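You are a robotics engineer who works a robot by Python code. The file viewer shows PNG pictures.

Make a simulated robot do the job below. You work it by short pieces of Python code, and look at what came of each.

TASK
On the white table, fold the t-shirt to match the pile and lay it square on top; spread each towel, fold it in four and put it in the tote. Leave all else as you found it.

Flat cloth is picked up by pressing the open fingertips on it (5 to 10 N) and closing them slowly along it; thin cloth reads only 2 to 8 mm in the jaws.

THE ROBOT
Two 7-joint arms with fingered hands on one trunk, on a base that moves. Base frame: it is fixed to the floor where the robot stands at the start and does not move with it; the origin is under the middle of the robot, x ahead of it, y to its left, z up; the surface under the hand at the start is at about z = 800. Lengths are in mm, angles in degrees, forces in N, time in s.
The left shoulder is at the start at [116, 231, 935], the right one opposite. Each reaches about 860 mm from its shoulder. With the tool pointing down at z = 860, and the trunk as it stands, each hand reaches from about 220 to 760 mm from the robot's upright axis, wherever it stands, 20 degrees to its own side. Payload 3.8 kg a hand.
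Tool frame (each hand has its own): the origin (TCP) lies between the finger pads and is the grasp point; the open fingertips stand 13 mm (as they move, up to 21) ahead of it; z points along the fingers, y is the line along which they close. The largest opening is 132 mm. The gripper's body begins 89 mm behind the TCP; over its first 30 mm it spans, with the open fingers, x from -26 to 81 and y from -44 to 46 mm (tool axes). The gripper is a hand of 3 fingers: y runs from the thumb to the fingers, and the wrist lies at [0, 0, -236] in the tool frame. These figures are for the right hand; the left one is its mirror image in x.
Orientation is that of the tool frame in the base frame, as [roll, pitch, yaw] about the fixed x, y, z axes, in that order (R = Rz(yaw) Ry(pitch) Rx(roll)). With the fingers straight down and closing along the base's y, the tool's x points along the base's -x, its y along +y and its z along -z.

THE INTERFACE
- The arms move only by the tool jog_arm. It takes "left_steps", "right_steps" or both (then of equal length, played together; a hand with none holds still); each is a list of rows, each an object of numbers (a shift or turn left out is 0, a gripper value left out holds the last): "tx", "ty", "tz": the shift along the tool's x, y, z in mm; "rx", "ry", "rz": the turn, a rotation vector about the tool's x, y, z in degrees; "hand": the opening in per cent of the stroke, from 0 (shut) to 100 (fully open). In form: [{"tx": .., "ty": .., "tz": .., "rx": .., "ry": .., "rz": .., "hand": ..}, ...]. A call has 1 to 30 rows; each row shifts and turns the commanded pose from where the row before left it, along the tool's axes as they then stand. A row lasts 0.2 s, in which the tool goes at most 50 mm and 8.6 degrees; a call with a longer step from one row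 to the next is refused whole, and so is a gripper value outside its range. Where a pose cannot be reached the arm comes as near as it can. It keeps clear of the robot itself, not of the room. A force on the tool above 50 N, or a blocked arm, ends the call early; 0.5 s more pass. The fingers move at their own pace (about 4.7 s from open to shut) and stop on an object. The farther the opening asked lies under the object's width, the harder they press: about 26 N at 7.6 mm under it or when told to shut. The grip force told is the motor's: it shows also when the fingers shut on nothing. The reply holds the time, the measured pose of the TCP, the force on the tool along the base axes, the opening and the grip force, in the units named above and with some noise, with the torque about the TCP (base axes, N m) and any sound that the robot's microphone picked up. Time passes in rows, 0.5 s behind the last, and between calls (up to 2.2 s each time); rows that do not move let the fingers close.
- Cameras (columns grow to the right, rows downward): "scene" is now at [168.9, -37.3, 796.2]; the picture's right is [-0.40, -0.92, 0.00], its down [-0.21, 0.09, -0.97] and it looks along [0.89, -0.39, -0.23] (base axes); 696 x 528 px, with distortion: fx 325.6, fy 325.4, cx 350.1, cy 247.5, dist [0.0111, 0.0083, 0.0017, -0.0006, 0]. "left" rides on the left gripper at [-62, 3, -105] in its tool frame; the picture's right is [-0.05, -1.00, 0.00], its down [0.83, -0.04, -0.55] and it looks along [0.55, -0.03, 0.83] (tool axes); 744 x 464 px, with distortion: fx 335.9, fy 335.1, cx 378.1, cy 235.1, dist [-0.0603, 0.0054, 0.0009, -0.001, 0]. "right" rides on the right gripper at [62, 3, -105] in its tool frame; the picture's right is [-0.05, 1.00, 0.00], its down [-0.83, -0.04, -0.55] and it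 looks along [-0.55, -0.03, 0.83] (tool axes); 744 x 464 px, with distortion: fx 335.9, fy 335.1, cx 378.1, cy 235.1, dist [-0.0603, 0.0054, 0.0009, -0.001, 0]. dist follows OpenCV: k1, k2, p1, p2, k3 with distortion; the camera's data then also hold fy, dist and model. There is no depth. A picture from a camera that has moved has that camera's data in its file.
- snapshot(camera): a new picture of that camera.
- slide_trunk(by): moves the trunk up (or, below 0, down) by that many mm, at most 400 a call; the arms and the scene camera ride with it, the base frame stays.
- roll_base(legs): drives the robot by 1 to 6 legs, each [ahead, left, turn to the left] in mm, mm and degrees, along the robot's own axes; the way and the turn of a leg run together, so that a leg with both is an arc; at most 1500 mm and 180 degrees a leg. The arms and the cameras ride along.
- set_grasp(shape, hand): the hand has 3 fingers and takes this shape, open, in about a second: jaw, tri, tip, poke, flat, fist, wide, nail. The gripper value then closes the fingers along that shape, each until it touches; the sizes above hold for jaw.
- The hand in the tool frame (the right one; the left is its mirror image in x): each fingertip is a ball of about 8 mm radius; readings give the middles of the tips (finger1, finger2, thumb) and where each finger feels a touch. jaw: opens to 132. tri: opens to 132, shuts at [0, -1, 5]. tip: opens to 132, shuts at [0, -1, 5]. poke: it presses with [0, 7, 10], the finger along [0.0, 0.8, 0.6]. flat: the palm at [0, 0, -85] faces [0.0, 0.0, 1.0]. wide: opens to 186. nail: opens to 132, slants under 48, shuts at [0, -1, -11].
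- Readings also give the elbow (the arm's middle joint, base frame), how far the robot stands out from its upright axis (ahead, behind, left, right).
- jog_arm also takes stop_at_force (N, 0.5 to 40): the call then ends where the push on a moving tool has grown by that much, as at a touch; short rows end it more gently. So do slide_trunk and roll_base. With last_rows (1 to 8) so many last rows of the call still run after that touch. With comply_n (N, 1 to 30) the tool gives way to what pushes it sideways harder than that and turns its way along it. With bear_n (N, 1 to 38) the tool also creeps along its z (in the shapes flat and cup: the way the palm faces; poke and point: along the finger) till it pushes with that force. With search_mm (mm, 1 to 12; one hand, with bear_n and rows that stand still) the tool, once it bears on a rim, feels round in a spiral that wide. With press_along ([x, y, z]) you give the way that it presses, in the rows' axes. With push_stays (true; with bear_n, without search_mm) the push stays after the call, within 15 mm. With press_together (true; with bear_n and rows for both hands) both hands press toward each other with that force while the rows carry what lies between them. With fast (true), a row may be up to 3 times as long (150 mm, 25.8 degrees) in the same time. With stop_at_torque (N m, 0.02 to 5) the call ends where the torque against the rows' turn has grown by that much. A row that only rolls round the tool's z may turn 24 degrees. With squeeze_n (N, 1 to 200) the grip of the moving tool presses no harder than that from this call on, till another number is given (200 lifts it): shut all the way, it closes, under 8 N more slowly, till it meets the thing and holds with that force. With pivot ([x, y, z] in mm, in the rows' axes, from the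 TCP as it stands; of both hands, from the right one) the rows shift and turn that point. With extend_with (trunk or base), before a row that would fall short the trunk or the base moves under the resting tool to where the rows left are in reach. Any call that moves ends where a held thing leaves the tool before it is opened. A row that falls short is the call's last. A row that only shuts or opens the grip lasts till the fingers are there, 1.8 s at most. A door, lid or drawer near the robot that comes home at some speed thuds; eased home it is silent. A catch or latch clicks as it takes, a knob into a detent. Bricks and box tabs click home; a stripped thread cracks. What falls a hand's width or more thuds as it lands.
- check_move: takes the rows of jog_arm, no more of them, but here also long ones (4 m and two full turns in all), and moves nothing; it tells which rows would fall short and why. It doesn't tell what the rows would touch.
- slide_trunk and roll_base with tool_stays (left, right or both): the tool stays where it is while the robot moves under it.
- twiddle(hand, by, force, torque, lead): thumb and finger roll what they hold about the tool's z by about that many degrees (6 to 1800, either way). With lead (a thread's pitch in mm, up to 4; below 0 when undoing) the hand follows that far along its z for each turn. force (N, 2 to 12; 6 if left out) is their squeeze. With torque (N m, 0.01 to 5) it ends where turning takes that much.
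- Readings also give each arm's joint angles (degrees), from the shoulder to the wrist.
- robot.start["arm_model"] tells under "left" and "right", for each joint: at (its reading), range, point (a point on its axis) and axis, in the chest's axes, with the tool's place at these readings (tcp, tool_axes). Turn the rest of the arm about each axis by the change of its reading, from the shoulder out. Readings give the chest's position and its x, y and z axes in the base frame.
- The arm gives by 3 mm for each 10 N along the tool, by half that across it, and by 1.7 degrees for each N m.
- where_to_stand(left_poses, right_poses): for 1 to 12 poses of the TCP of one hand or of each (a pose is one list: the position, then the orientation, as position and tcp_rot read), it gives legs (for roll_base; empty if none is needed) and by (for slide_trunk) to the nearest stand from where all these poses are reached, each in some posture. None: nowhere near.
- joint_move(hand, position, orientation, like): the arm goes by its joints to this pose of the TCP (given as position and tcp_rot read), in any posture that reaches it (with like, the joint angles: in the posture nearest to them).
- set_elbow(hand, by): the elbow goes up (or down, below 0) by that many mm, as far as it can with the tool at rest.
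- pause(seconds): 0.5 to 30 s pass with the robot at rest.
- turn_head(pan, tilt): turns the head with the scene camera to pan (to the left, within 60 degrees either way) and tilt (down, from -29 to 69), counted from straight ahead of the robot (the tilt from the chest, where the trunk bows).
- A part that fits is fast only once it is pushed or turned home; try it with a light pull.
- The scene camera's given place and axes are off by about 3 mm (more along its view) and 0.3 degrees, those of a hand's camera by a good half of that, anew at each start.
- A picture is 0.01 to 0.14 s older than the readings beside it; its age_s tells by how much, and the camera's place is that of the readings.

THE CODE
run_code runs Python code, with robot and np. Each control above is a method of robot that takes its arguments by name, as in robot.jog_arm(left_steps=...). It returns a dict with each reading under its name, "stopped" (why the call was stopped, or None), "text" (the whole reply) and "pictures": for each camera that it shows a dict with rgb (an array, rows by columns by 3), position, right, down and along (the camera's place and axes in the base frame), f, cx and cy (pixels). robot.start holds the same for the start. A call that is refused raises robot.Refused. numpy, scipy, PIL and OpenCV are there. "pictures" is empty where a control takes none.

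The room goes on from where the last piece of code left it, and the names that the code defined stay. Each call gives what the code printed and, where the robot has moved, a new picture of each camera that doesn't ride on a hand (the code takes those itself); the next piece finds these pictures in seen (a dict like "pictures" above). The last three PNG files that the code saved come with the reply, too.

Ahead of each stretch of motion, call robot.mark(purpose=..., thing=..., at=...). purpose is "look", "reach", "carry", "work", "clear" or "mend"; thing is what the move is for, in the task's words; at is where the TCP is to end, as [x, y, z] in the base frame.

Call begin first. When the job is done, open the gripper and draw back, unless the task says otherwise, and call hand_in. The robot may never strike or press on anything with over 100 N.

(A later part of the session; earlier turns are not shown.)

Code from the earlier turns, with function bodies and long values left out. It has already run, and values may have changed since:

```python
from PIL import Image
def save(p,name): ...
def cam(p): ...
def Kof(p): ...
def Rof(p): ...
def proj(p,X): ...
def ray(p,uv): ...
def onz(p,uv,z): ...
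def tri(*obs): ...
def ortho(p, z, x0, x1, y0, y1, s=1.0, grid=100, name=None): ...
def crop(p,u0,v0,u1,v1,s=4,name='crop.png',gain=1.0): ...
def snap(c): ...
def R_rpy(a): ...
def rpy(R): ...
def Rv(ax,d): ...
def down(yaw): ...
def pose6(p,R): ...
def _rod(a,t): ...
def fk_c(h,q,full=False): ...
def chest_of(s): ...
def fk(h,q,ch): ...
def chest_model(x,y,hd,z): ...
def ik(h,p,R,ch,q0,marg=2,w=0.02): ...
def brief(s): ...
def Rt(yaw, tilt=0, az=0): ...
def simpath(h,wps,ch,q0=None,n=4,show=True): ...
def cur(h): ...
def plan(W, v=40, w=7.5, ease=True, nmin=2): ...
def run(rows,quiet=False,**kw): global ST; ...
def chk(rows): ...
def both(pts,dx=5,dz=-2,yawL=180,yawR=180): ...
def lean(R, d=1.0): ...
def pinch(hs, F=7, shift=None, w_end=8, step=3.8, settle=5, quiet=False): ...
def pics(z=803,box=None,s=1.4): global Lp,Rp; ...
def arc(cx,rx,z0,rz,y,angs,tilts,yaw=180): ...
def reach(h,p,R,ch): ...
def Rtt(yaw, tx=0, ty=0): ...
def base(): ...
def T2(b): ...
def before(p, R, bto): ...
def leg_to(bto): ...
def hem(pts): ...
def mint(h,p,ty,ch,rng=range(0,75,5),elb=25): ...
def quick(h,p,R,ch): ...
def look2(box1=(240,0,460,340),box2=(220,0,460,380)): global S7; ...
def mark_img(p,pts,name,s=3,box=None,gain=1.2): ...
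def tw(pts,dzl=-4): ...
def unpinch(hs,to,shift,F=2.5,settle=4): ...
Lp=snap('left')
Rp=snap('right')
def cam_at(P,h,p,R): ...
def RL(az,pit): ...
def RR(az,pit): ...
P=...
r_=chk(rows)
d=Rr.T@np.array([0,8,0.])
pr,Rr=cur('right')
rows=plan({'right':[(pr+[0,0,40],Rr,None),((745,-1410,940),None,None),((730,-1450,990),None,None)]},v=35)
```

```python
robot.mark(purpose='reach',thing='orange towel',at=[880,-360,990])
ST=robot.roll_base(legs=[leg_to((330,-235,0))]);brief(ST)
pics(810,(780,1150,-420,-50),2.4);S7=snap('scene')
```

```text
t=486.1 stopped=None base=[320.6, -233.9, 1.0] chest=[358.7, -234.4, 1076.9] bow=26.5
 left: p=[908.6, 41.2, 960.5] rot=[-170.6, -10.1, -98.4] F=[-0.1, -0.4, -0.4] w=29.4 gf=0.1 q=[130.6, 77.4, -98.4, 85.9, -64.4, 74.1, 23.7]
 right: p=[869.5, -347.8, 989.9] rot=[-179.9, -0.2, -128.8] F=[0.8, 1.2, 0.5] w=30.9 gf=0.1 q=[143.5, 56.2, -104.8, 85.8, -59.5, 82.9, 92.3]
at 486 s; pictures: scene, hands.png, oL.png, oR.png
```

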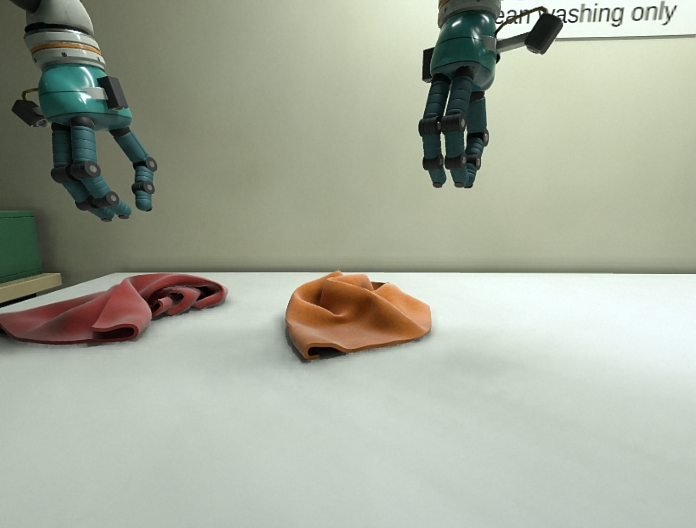

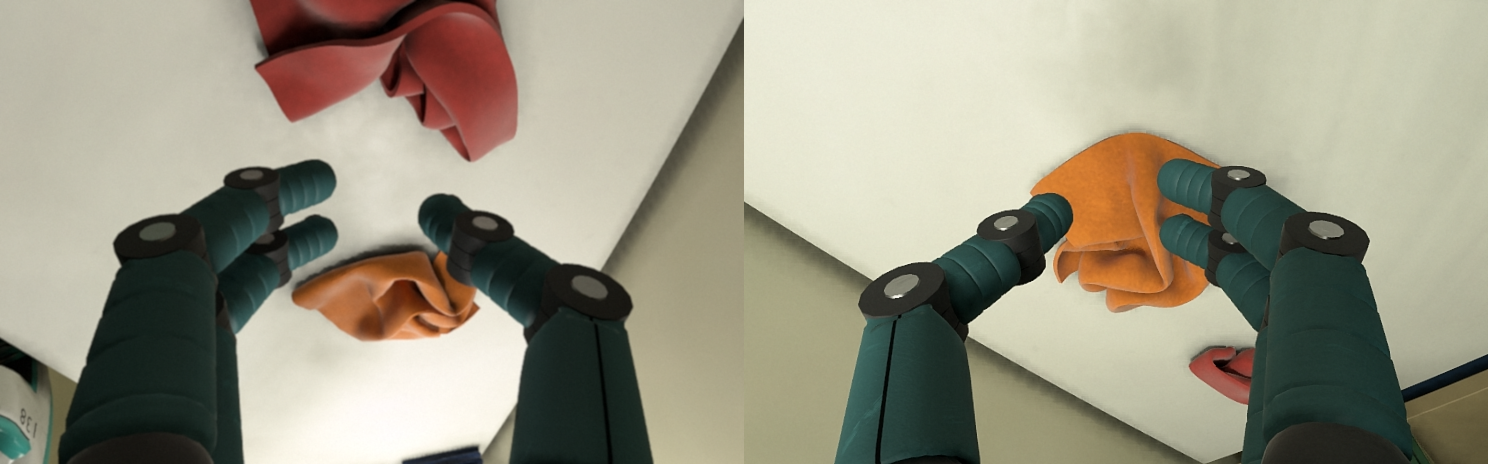

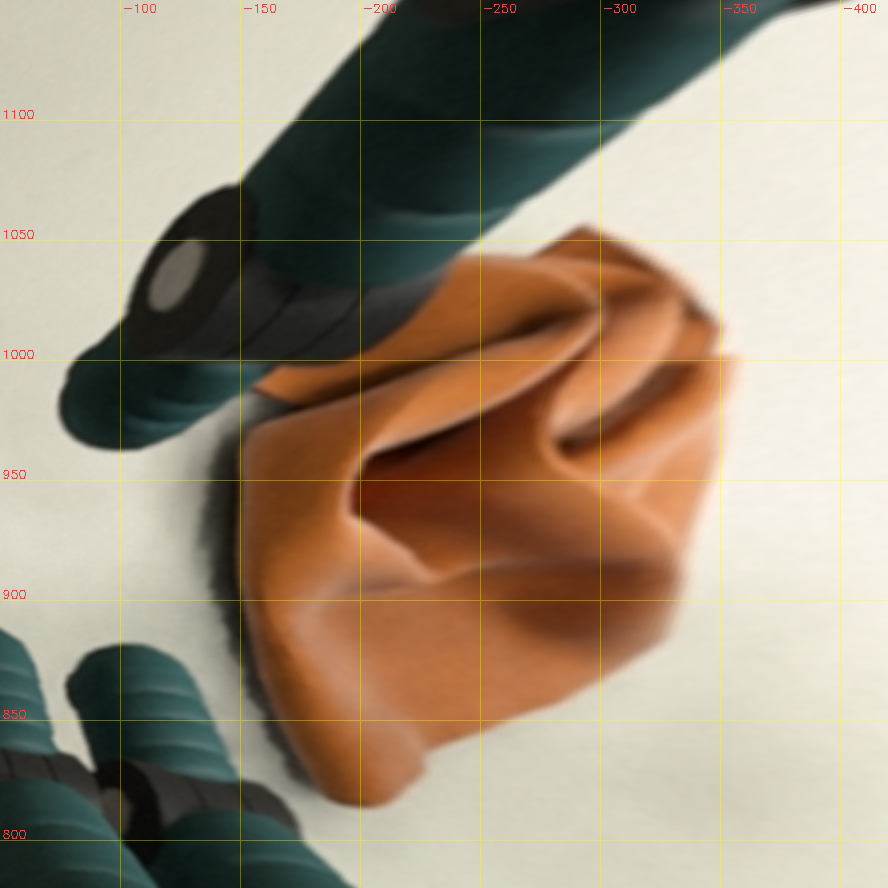

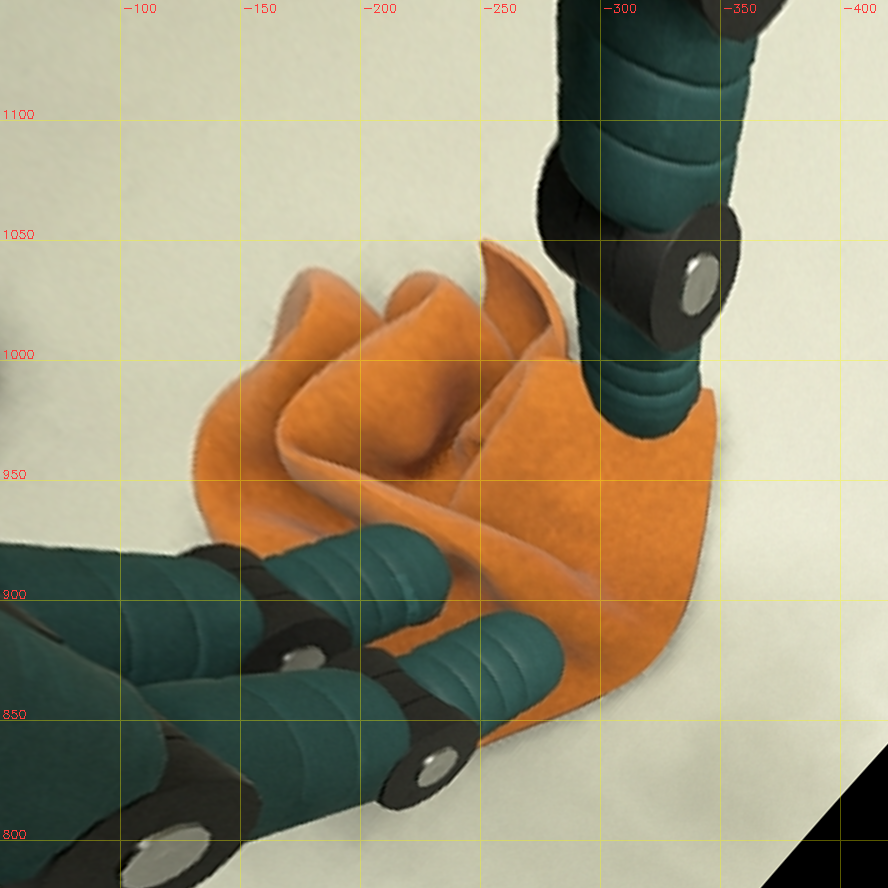

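```python
crop(S7,270,255,450,375,7,'a.png',1.3);crop(Rp,270,120,490,330,6,'b.png',1.1);crop(Lp,280,230,500,355,7,'c.png',1.2)
SO,LO,RO=S7,Lp,Rp
```

```text
at 486 s; pictures: a.png, b.png, c.png
```

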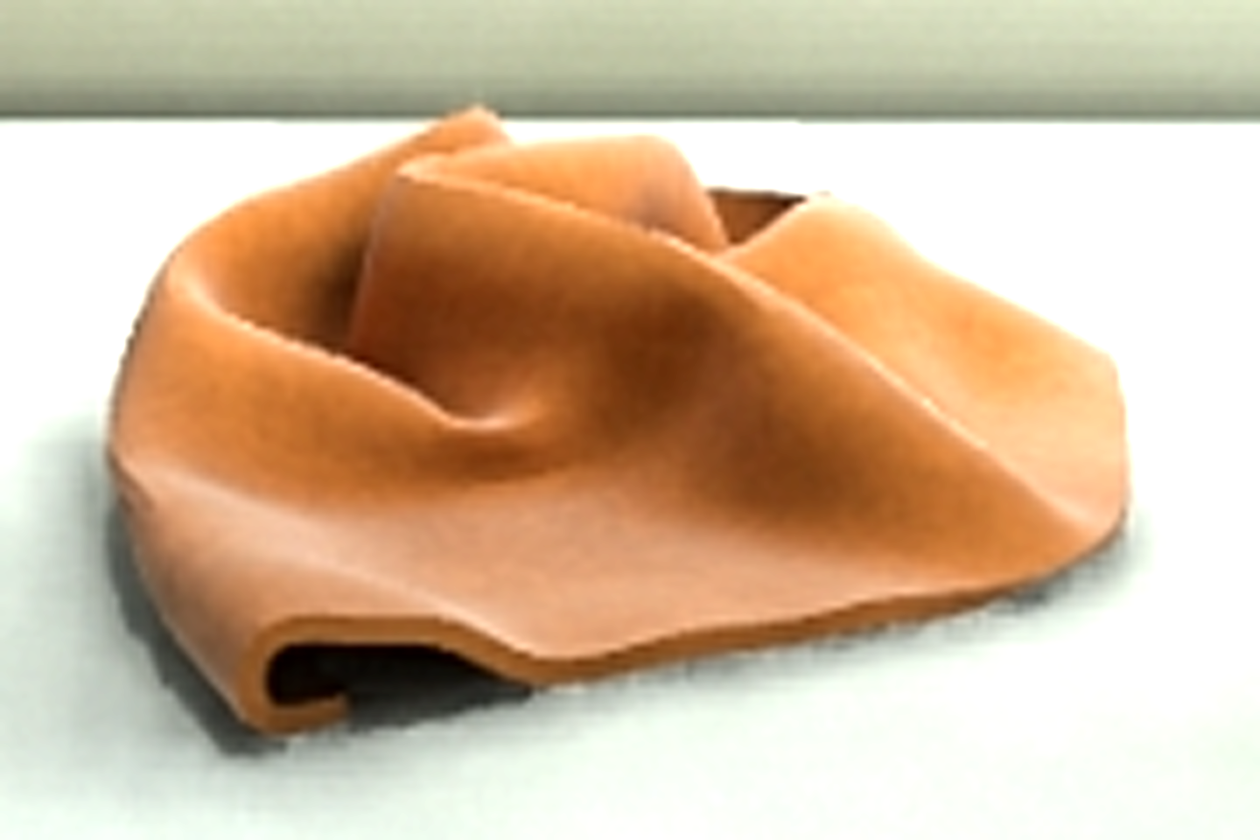

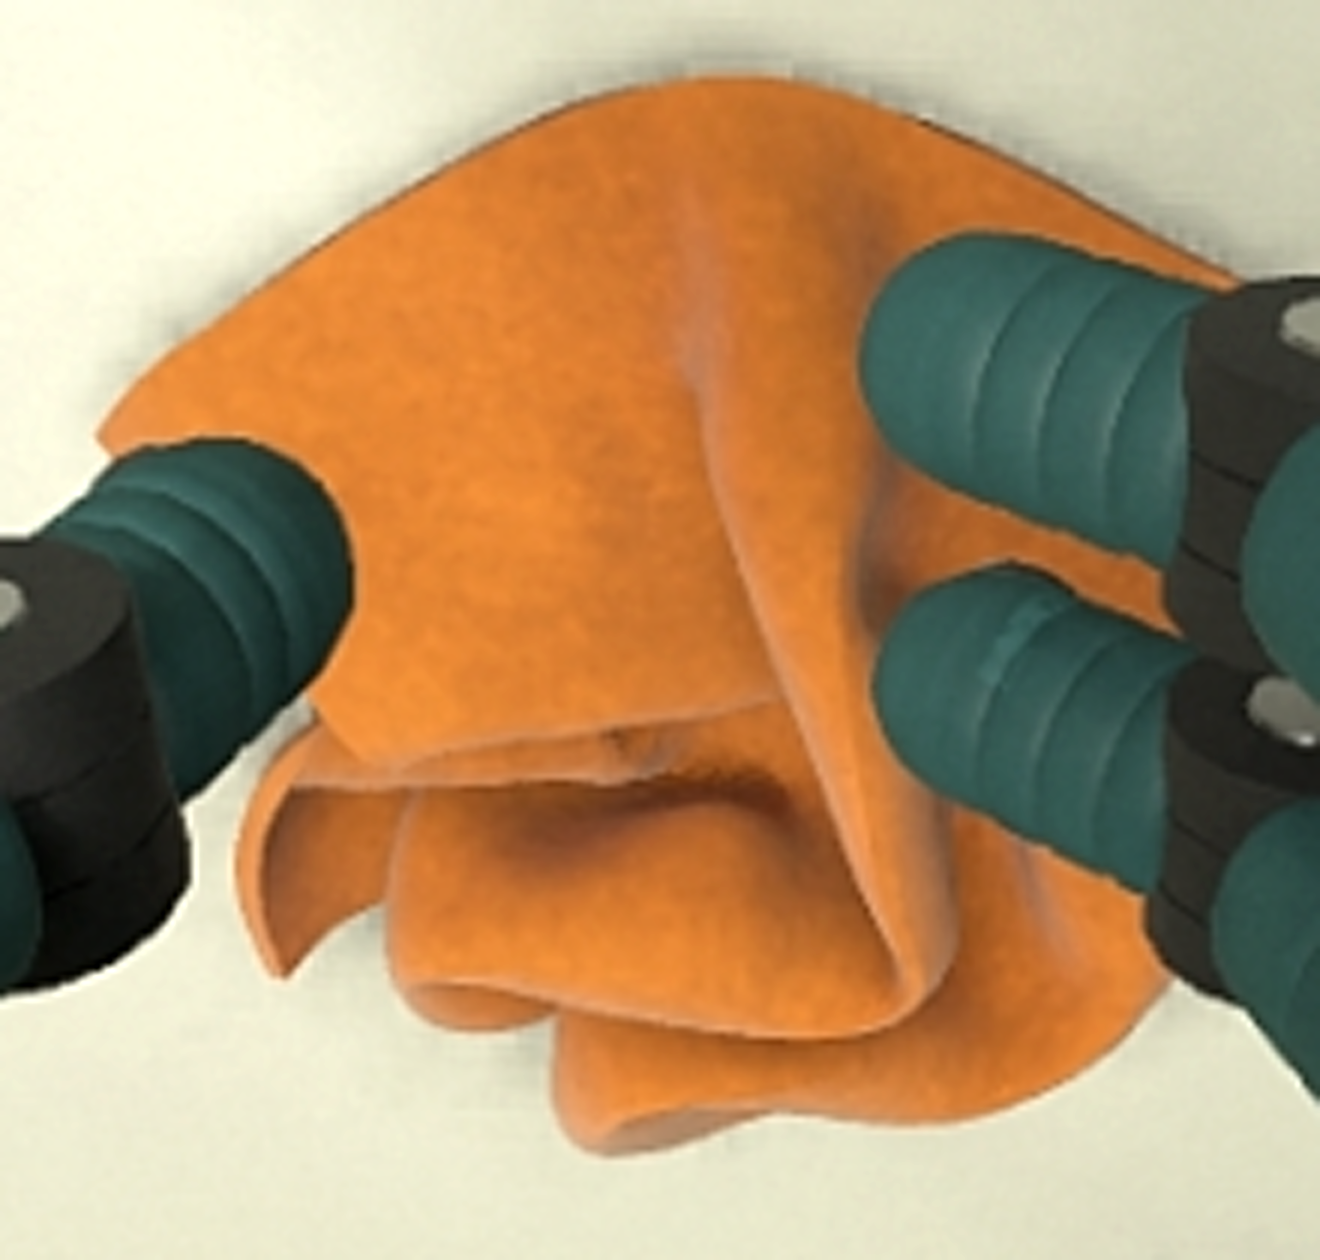

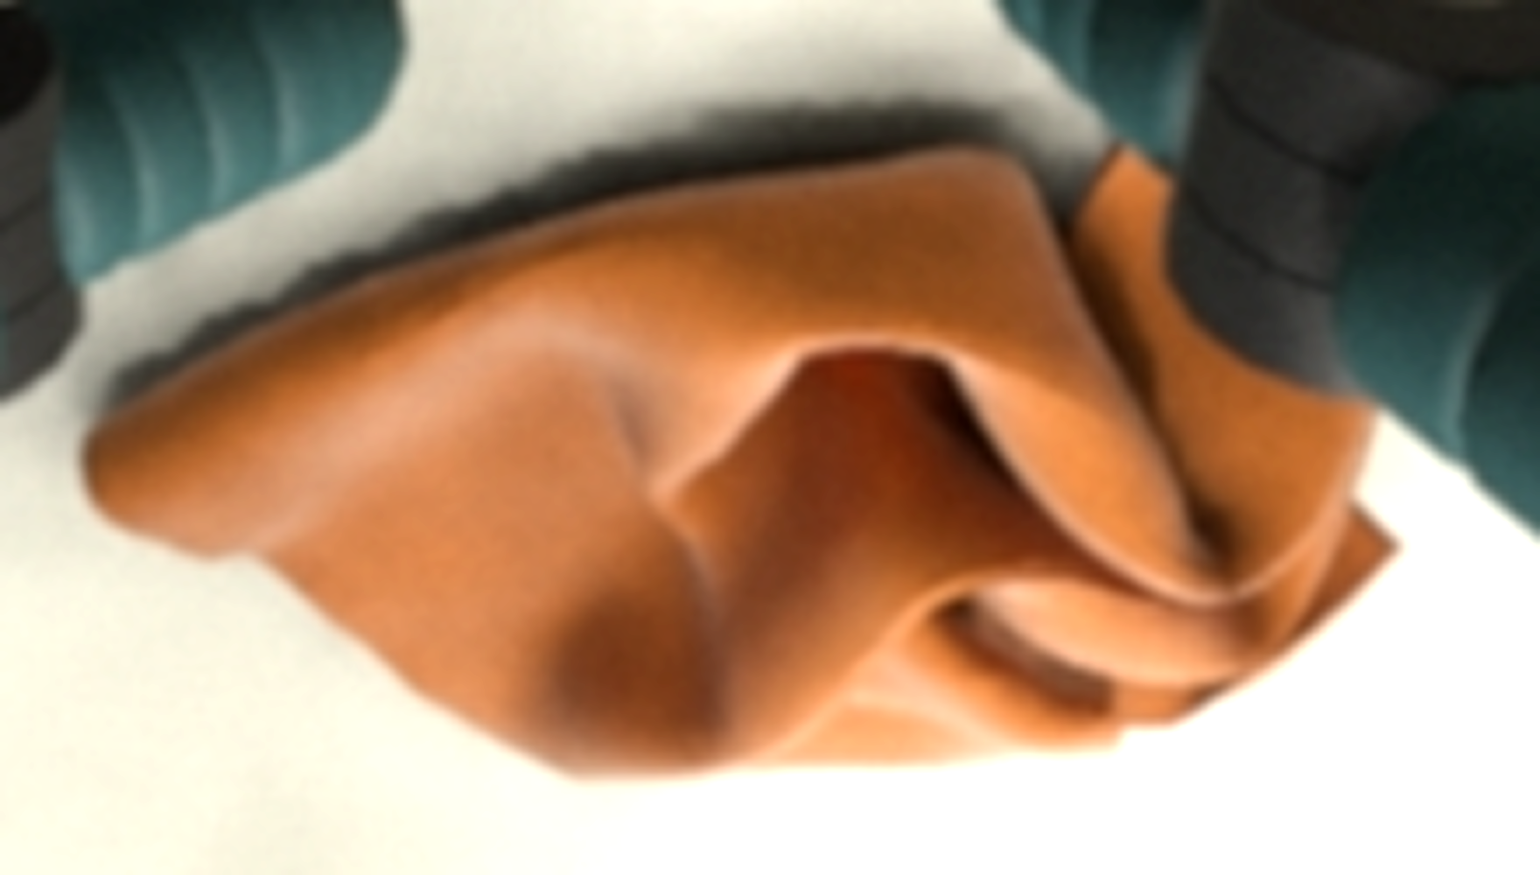

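```python
print('tip',tri((RO,(317,282.5)),(LO,(479.5,307.5))),tri((RO,(317,282.5)),(SO,(370,281.5))))
print('fold top',tri((RO,(330,247)),(LO,(439,335))),tri((RO,(330,247)),(SO,(387,283))))
print('loop2 top',tri((RO,(337,283)),(SO,(364,274.5))))
print('loop1 top',tri((RO,(365,309)),(SO,(338,270))))
print(onz(RO,[(317,282.5),(311,262),(318,247),(334,271),(286,193)],803).round())
for z in (825,835,845):print(z,onz(RO,[(317,282.5),(311.5,270),(311,260),(314,251),(322,244)],z).round())
print(RO['position'],LO['position'],SO['position'])
```

```text
tip (array([1040.2, -258. ,  827.4]), [3.6072364170322193, 3.0654240441661664]) (array([1033.3, -257.8,  832.8]), [3.3824650351013874, 2.142364186446959])
fold top (array([ 985.4, -287.4,  841.3]), [2.314430276208935, 1.6895573900333678]) (array([ 985. , -282.7,  842.1]), [5.386321270663292, 3.3919937346663347])
loop2 top (array([1008.1, -249.3,  848.7]), [6.287959057167721, 3.9469164850821308])
loop1 top (array([1007.7, -208.4,  855.2]), [6.616090264115591, 4.244048015954037])
[[1054. -247.  803.]
 [1037. -272.  803.]
 [1016. -280.  803.]
 [1027. -246.  803.]
 [ 992. -345.  803.]]
825 [[1037. -258.  825.]
 [1029. -273.  825.]
 [1019. -282.  825.]
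 [1008. -288.  825.]
 [ 996. -289.  825.]]
835 [[1030. -263.  835.]
 [1021. -278.  835.]
 [1012. -287.  835.]
 [1002. -292.  835.]
 [ 990. -293.  835.]]
845 [[1022. -268.  845.]
 [1014. -282.  845.]
 [1005. -291.  845.]
 [ 995. -296.  845.]
 [ 984. -296.  845.]]
[ 827.7 -393.3 1094.7] [ 899.7  122.8 1050.2] [ 506.2 -231.6  966.4]
at 486 s; pictures: none, as the robot has not moved
```

```python
Rg=Rt(317,9,-25)
G=np.array([1027,-279.5,824])
robot.mark(purpose='reach',thing='orange towel',at=G.round().tolist())
W={'right':[((930,-335,965),Rt(215,3,-25),15),((995,-300,925),Rt(285,7,-25),None),(G-Rg[:,2]*62,Rg,None)],
   'left':[((905,20,965),Rtt(174,6,-25),20),((895,0,970),Rtt(178,4,-45),None),((885,-10,975),RL(-90,-60),None)]}
rows=plan(W,v=35,w=8.4)
r_=chk(rows)
rows2={'right':rows['right']+plan({'right':[(cur('right')[0]+cur('right')[1][:,2]*62,None,None)]})['right']}
r2=chk(rows2)
```

```text
22 rows: every row is in reach
left fingertips at the last pose, as now bent (base frame): [[862.0, -9.0, 962.0], [862.0, -22.0, 982.0], [909.0, -14.0, 973.0]]
right fingertips at the last pose, as now bent (base frame): [[1044.0, -283.0, 884.0], [1028.0, -301.0, 883.0], [1001.0, -259.0, 878.0]]
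25 rows: every row is in reach
right fingertips at the last pose, as now bent (base frame): [[1053.0, -287.0, 823.0], [1037.0, -305.0, 822.0], [1010.0, -263.0, 816.0]]
at 486 s; pictures: scene
```

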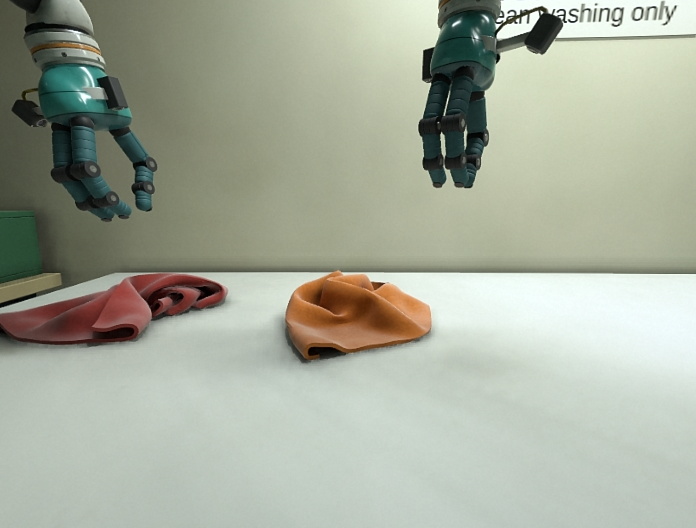

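```python
run({'right':rows['right']})
pics();S7=snap('scene')
a=crop(S7,320,230,440,330,8,None,1.3);b=crop(Rp,260,20,500,260,4,None,1.1)
Image.fromarray(np.hstack([np.pad(a,((0,160),(0,0),(0,0))),b])).save('crop.png')
print(proj(Rp,[[1036,-260,829],[1023,-277,833],[1011,-287,836],[1016,-267.5,818]]))
```

```text
t=490.9 stopped=None base=[320.5, -234.1, 1.0] chest=[358.5, -235.3, 1077.2] bow=26.5
 left: p=[908.6, 40.6, 960.7] rot=[-170.6, -10.1, -98.4] F=[-0.1, -0.4, -0.4] w=29.4 gf=0.2 q=[130.6, 77.4, -98.4, 85.9, -64.4, 74.1, 23.7]
 right: p=[1018.1, -276.6, 885.3] rot=[171.5, -2.8, 47.3] F=[1.3, 1.2, 0.1] w=19.5 gf=0.1 q=[123.6, 23.2, -91.4, 32.4, -80.1, 83.4, -100.7]
right joints allow a turn about the tool's z of: [270.0, -70.0]
[[363.  116. ]
 [371.3 161.5]
 [370.1 193.1]
 [345.5 150.8]]
at 491 s; pictures: scene, hands.png, crop.png
```

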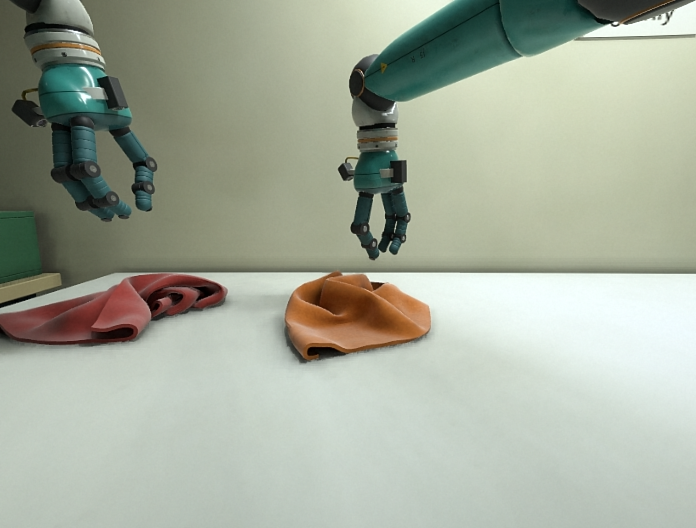

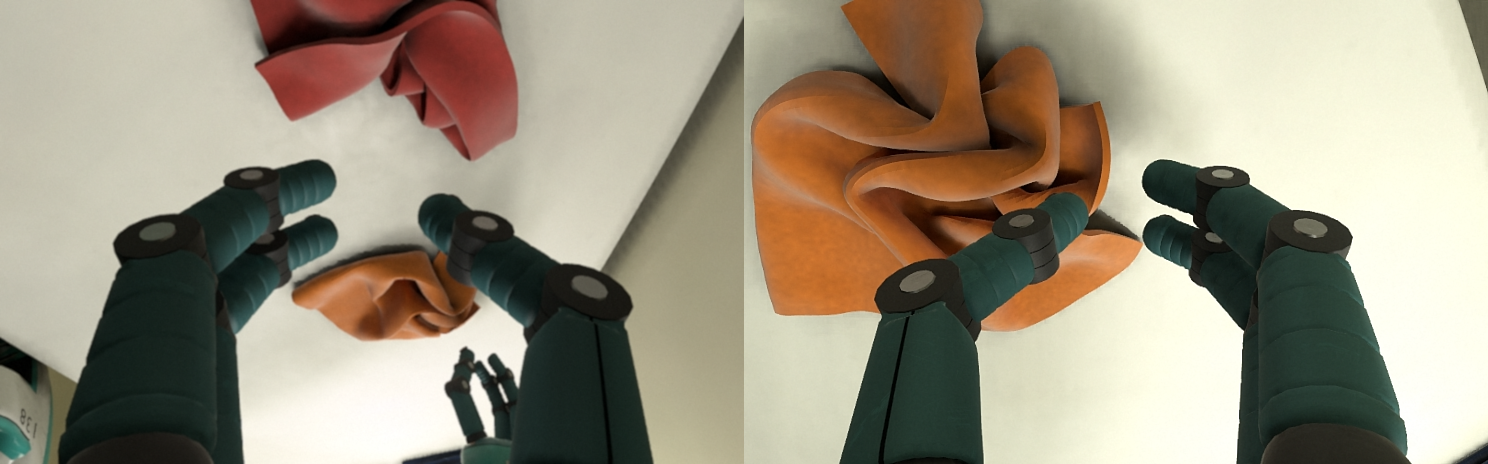

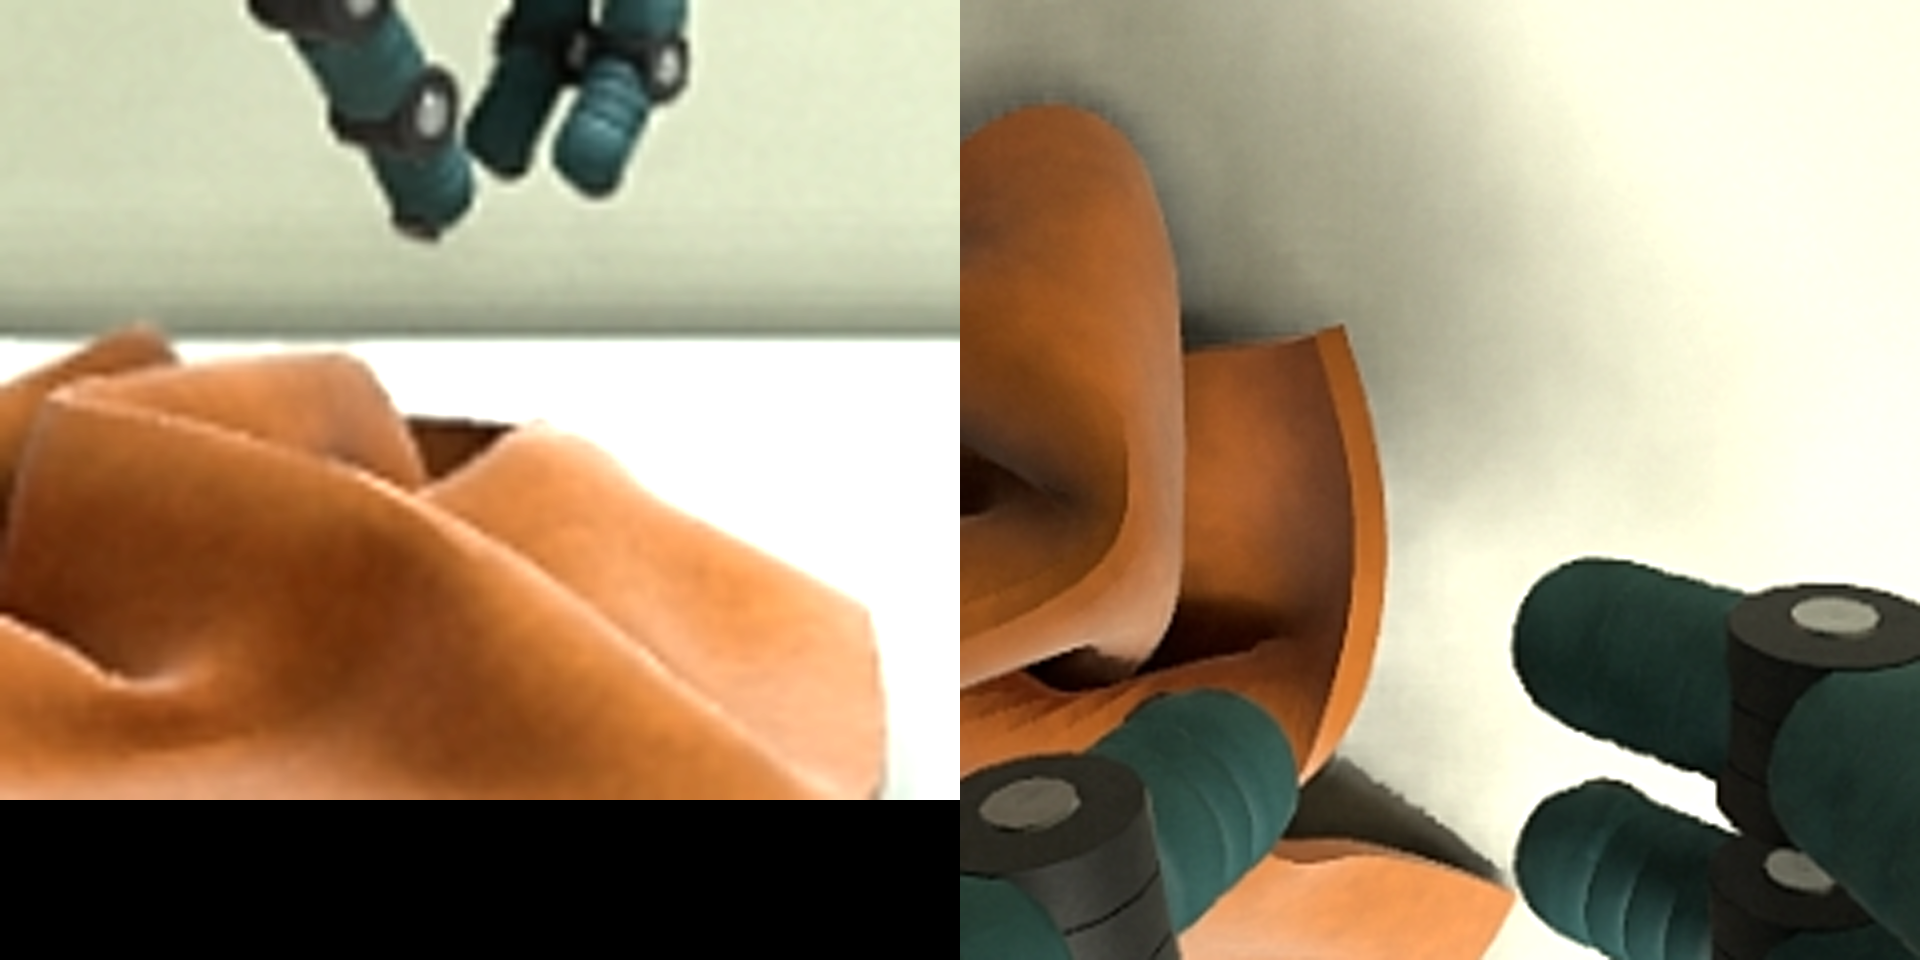

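```python
pr,Rr=cur('right')
c,e=tri((RO,(317,282)),(Rp,(352.5,102)));print(c.round(1),e,(Rr.T@(c-pr)).round(1))
for uv in [(359,125),(362,150),(361,175),(353,205)]:
    best=min((tri((RO,s_),(Rp,uv)) for s_ in [tuple(np.array(a_)*(1-t)+np.array(b_)*t) for a_,b_ in [((317,282),(312,270)),((312,270),(311,260)),((311,260),(314.5,251)),((314.5,251),(322,244))] for t in np.linspace(0,1,20)]),key=lambda r:sum(r[1]))
    print(uv,best[0].round(1),np.round(best[1],1),(Rr.T@(best[0]-pr)).round(1))
for z in(826,830,834):print(z,[(Rr.T@(p-pr)).round(1) for p in onz(Rp,[(352.5,102),(359,125),(362,150),(316,130)],z)])
```

```text
[1038.2 -254.9  821.4] [1.881863614313329, 4.150011034705464] [26.4 -9.6 64.5]
(359, 125) [1027.3 -271.5  781.9] [0.1 0.1] [  4.9 -12.  103.1]
(362, 150) [1019.6 -278.5  800.4] [0. 0.] [ -4.5 -10.1  84.2]
(361, 175) [1017.3 -273.5  846.8] [0. 0.] [-0.1 -8.4 37.7]
(353, 205) [ 997.3 -288.7  825.3] [0.1 0.1] [-25.9 -15.7  57.1]
826 [array([ 27.6, -11.2,  59.7]), array([16.7, -9. , 59.5]), array([ 4.3, -8.5, 59. ]), array([ 16.3, -29.6,  56.4])]
830 [array([ 28.5, -10.9,  55.8]), array([17.8, -8.7, 55.6]), array([ 5.6, -8.2, 55. ]), array([ 17.4, -28.9,  52.5])]
834 [array([ 29.3, -10.5,  51.8]), array([18.9, -8.4, 51.6]), array([ 7. , -7.9, 51.1]), array([ 18.5, -28.1,  48.6])]
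at 491 s; pictures: none, as the robot has not moved
```

```python
run({'right':[{'tx':4,'ty':-.5,'tz':12},{'tx':2,'tz':22},{'tz':18},{'tz':8},{'tz':4}]})
pics();b=crop(Rp,260,80,500,300,4,'a.png',1.1)
run({'right':[{'hand':9,'ty':-2},{'hand':4,'ty':-2},{'hand':0},{},{},{}]})
pics();b=crop(Rp,260,80,500,300,4,'b.png',1.1)
```

```text
t=492.5 stopped=None base=[320.5, -234.1, 1.0] chest=[358.5, -235.1, 1076.9] bow=26.5
 left: p=[908.5, 40.8, 960.6] rot=[-170.6, -10.1, -98.4] F=[0.0, -0.7, -0.5] w=29.4 gf=0.1 q=[130.7, 77.4, -98.4, 85.9, -64.4, 74.1, 23.7]
 right: p=[1029.8, -276.2, 822.4] rot=[171.6, -2.9, 47.2] F=[1.0, 0.9, 0.7] w=19.5 gf=0.0 q=[117.9, 13.4, -92.0, 14.4, -80.3, 79.5, -109.4]
right joints allow a turn about the tool's z of: [280.0, -60.0]
t=494.2 stopped=None base=[320.5, -234.1, 1.0] chest=[358.7, -235.2, 1076.5] bow=26.5
 left: p=[908.5, 40.7, 960.7] rot=[-170.6, -10.1, -98.4] F=[-0.2, -0.6, -0.4] w=29.4 gf=0.1 q=[130.7, 77.5, -98.4, 85.9, -64.4, 74.2, 23.7]
 right: p=[1027.8, -272.8, 821.7] rot=[171.6, -2.9, 47.2] F=[0.9, 1.0, 0.1] w=5.6 gf=26.0 q=[118.2, 14.4, -92.6, 17.3, -80.1, 79.2, -107.6]
right joints allow a turn about the tool's z of: [280.0, -60.0]
at 495 s; pictures: scene, a.png, hands.png, b.png
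```

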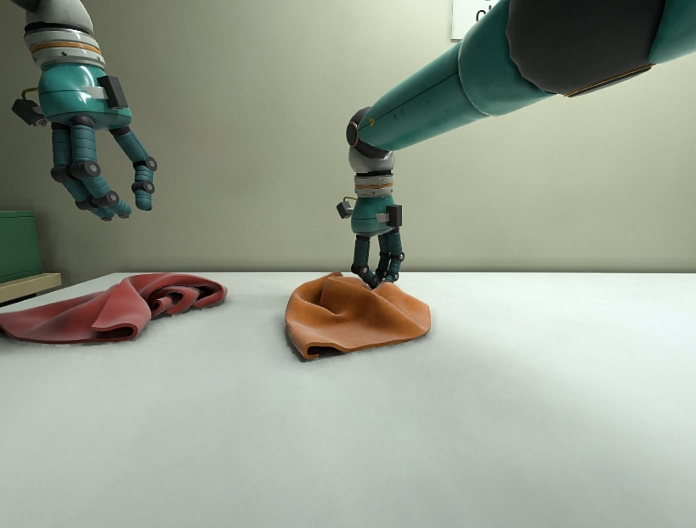

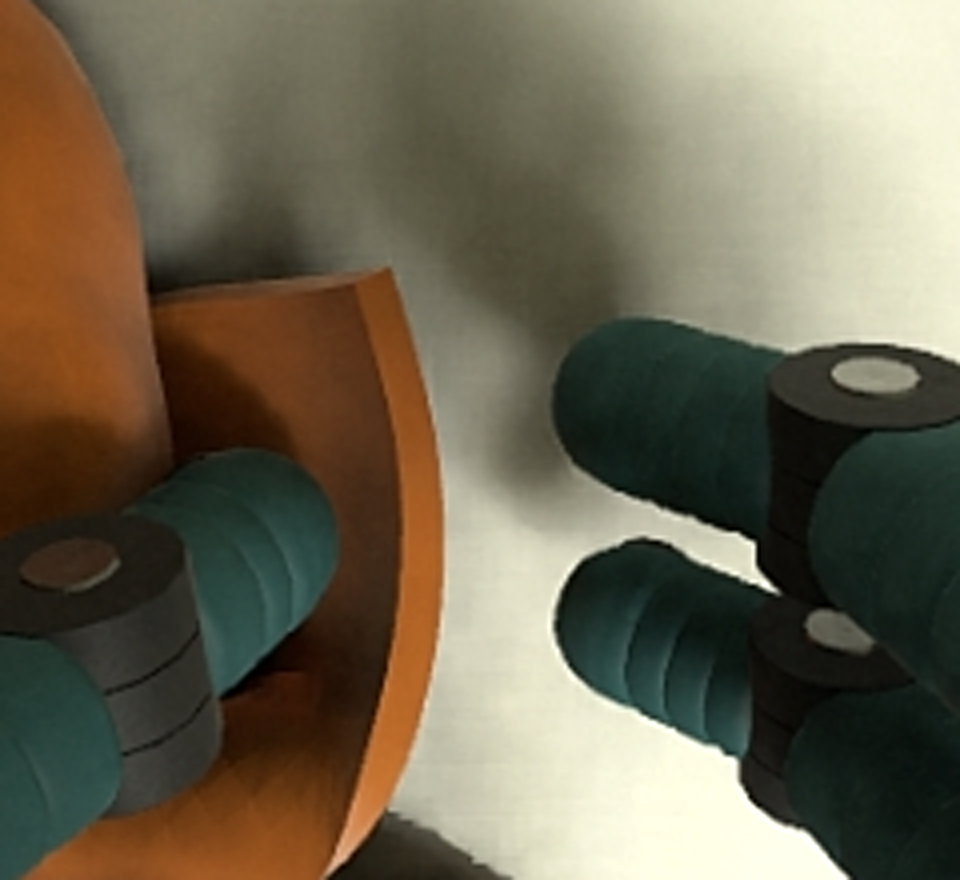

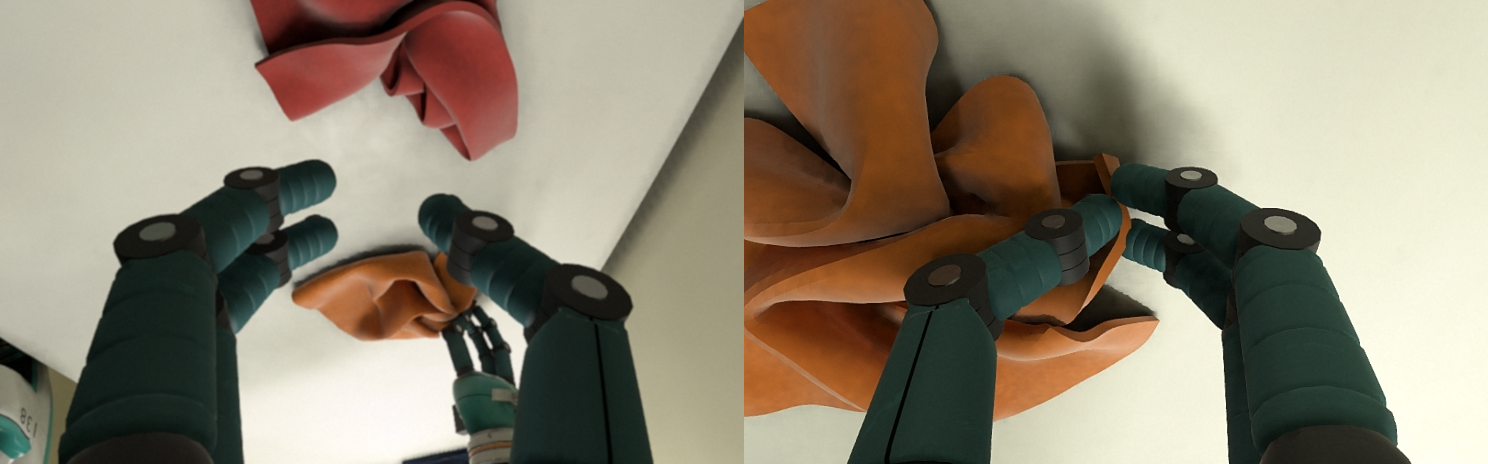

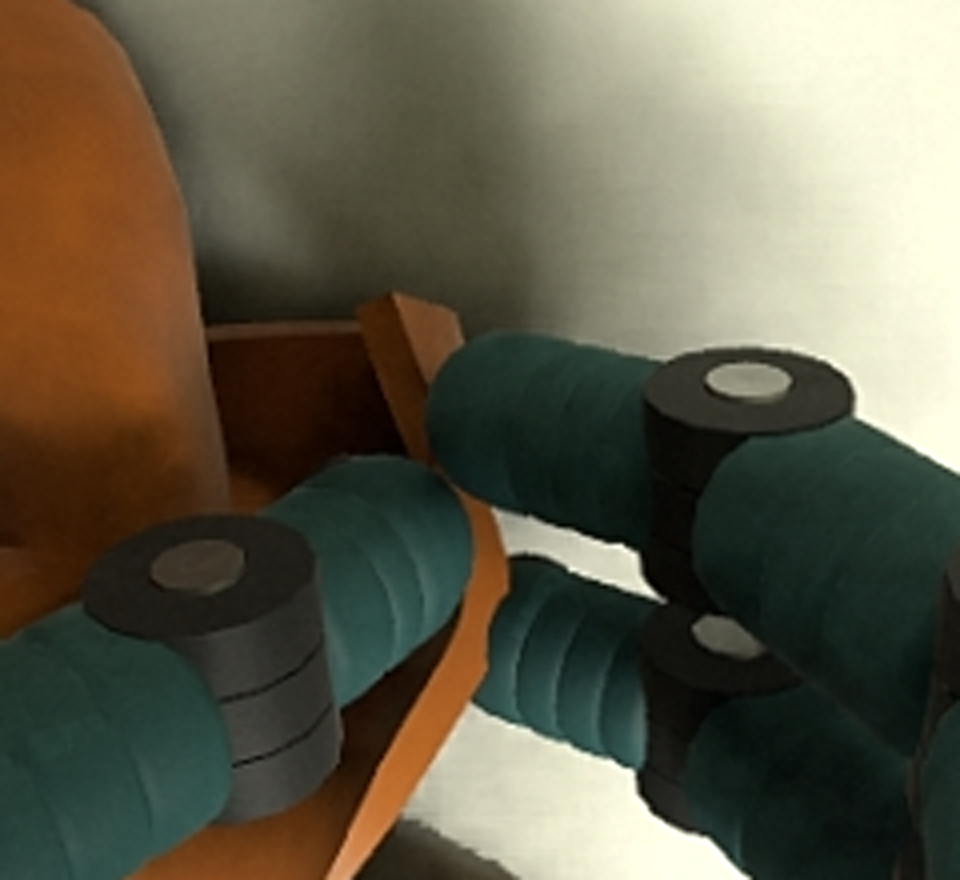

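```python
robot.mark(purpose='mend',thing='orange towel',at=[1020,-266,818])
run({'right':[{'hand':12,'tz':-2},{'hand':17,'tz':-1},{'hand':22,'ty':-1},{},{'tz':5}]},quiet=True)
pics();b=crop(Rp,260,80,500,300,4,'a.png',1.1)
pinch(['right'],F=4,shift={'right':-1},w_end=4,settle=3)
pics();b=crop(Rp,260,80,500,300,4,'b.png',1.1)
```

```text
pressed [([1028.1, -272.5, 816.7], [0.5, 1.2, 3.4], [-0.03, 0.22, -0.03])]
t=501.0 stopped=None base=[320.5, -234.1, 1.0] chest=[358.5, -235.1, 1076.5] bow=26.5
 left: p=[908.3, 40.6, 960.8] rot=[-170.5, -10.1, -98.4] F=[-0.1, -0.7, -0.5] w=29.4 gf=0.1 q=[130.7, 77.4, -98.4, 85.9, -64.4, 74.2, 23.7]
 right: p=[1019.2, -263.6, 814.5] rot=[171.5, -2.9, 47.3] F=[0.7, 1.3, 3.2] w=0.0 gf=25.8 q=[118.0, 17.4, -93.2, 26.1, -80.9, 77.7, -101.8]
right joints allow a turn about the tool's z of: [270.0, -70.0]
at 502 s; pictures: scene, a.png, hands.png, b.png
```

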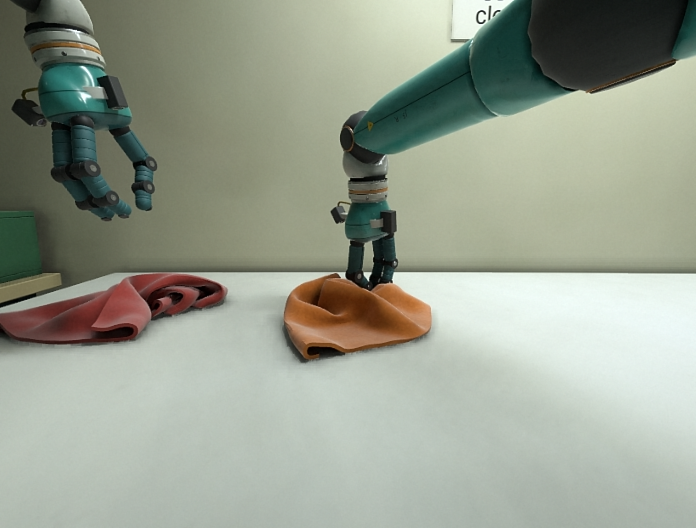

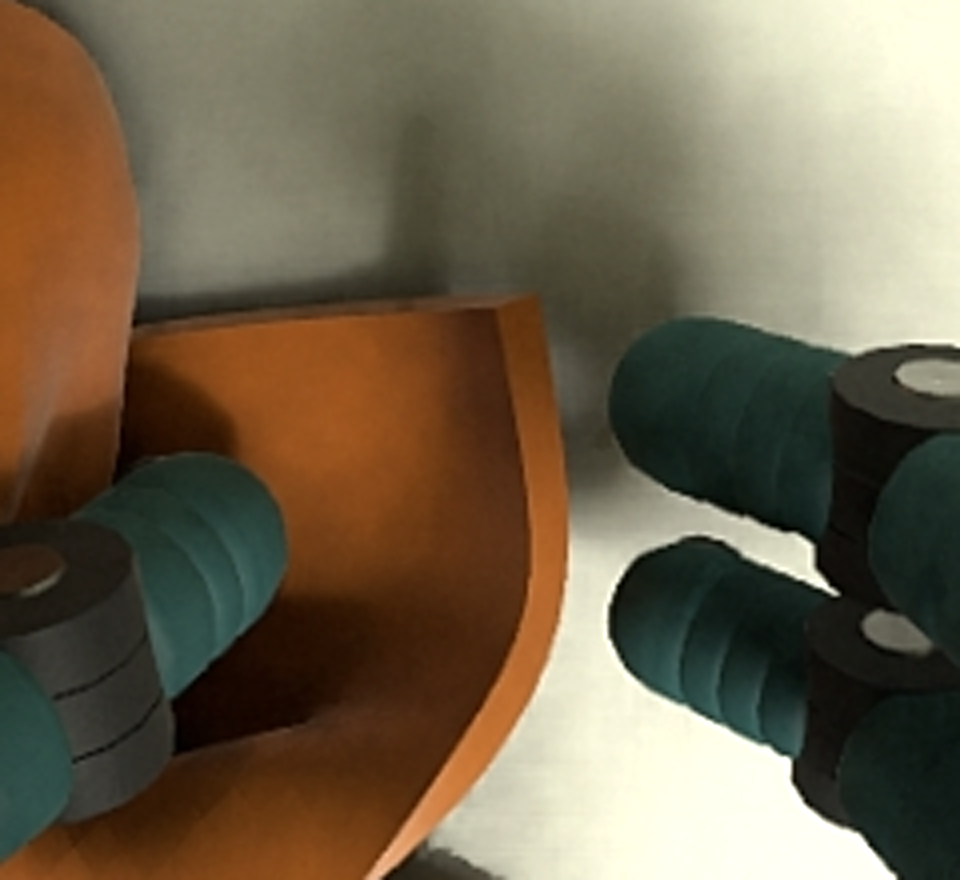

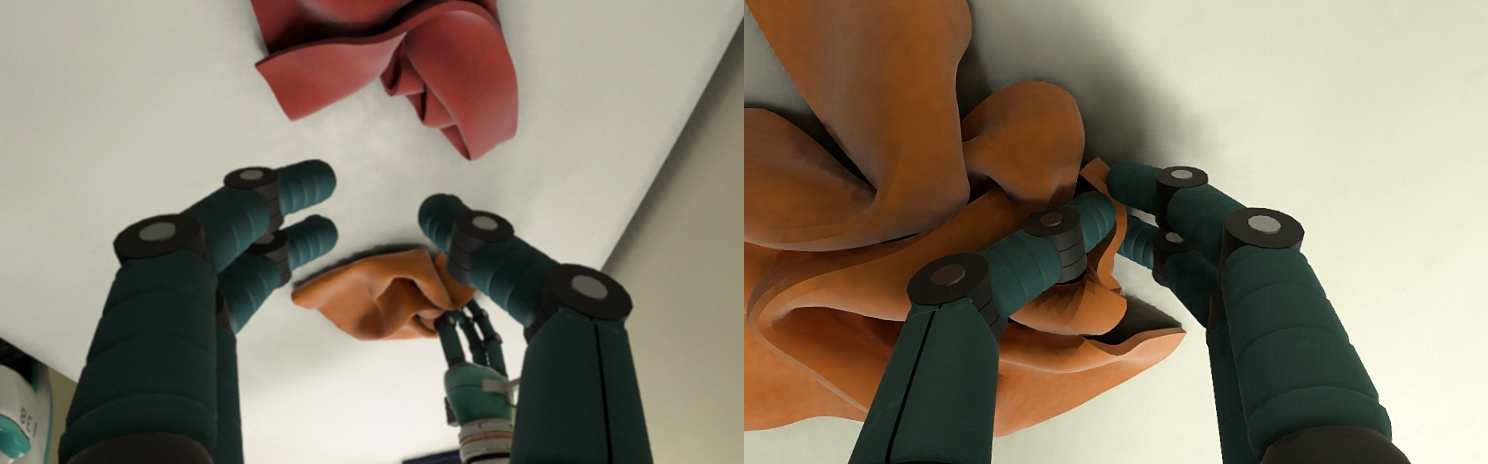

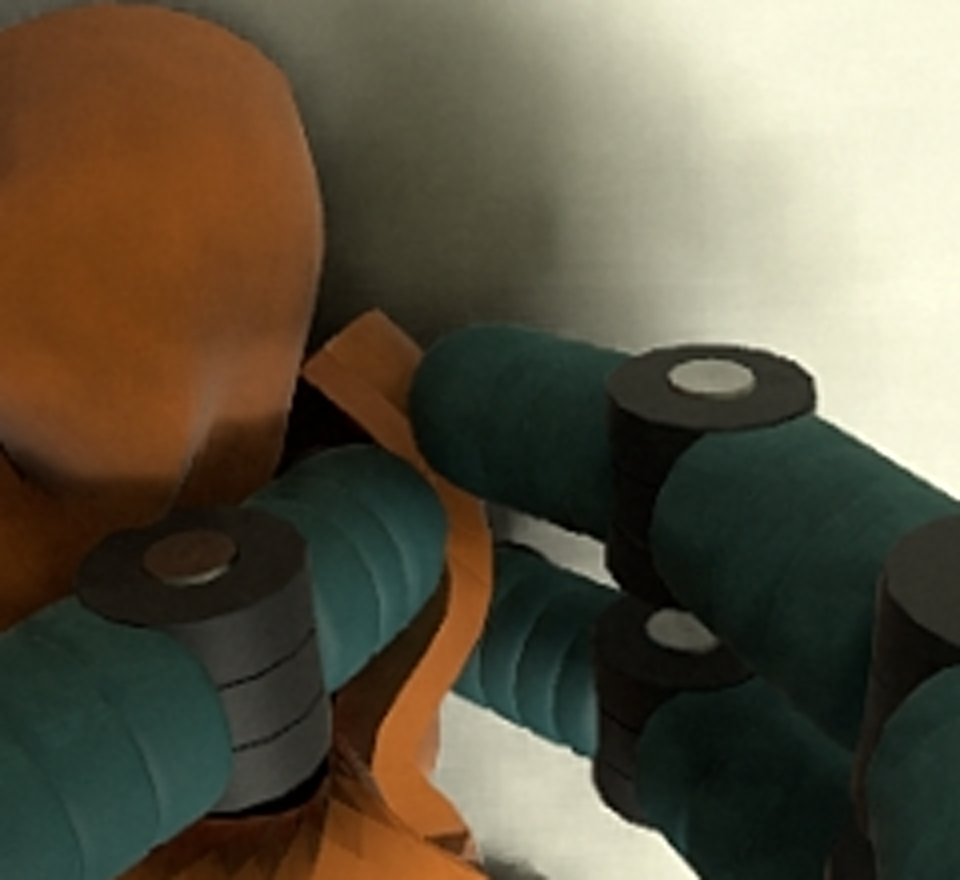

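```python
robot.mark(purpose='work',thing='orange towel',at=[943,-355,1175])
pr,Rr=cur('right')
rows=plan({'right':[(pr+[2,-6,22],Rr,None),((1012,-285,890),Rt(305,9,-15),None),((1000,-295,945),Rt(285,10,-5),None)]},v=20,w=6)
r_=chk(rows)
if 'every row' in r_['text']:
    run(rows)
    pics();b=crop(Rp,260,80,500,300,4,'b.png',1.1)
```

```text
9 rows: every row is in reach
right fingertips at the last pose, as now bent (base frame): [[1014.0, -297.0, 940.0], [991.0, -303.0, 936.0], [999.0, -288.0, 939.0]]
t=505.1 stopped=None base=[320.5, -234.1, 1.0] chest=[358.7, -235.3, 1076.5] bow=26.5
 left: p=[908.5, 40.6, 960.7] rot=[-170.6, -10.1, -98.4] F=[-0.1, -0.6, -0.3] w=29.4 gf=0.1 q=[130.7, 77.5, -98.4, 85.9, -64.4, 74.2, 23.7]
 right: p=[1000.1, -295.3, 943.1] rot=[176.6, -9.3, 15.1] F=[1.1, 1.0, 0.1] w=0.0 gf=26.5 q=[128.6, 36.0, -90.9, 51.6, -78.0, 83.4, -61.2]
right joints allow a turn about the tool's z of: [240.0, -110.0]
at 506 s; pictures: scene, hands.png, b.png
```

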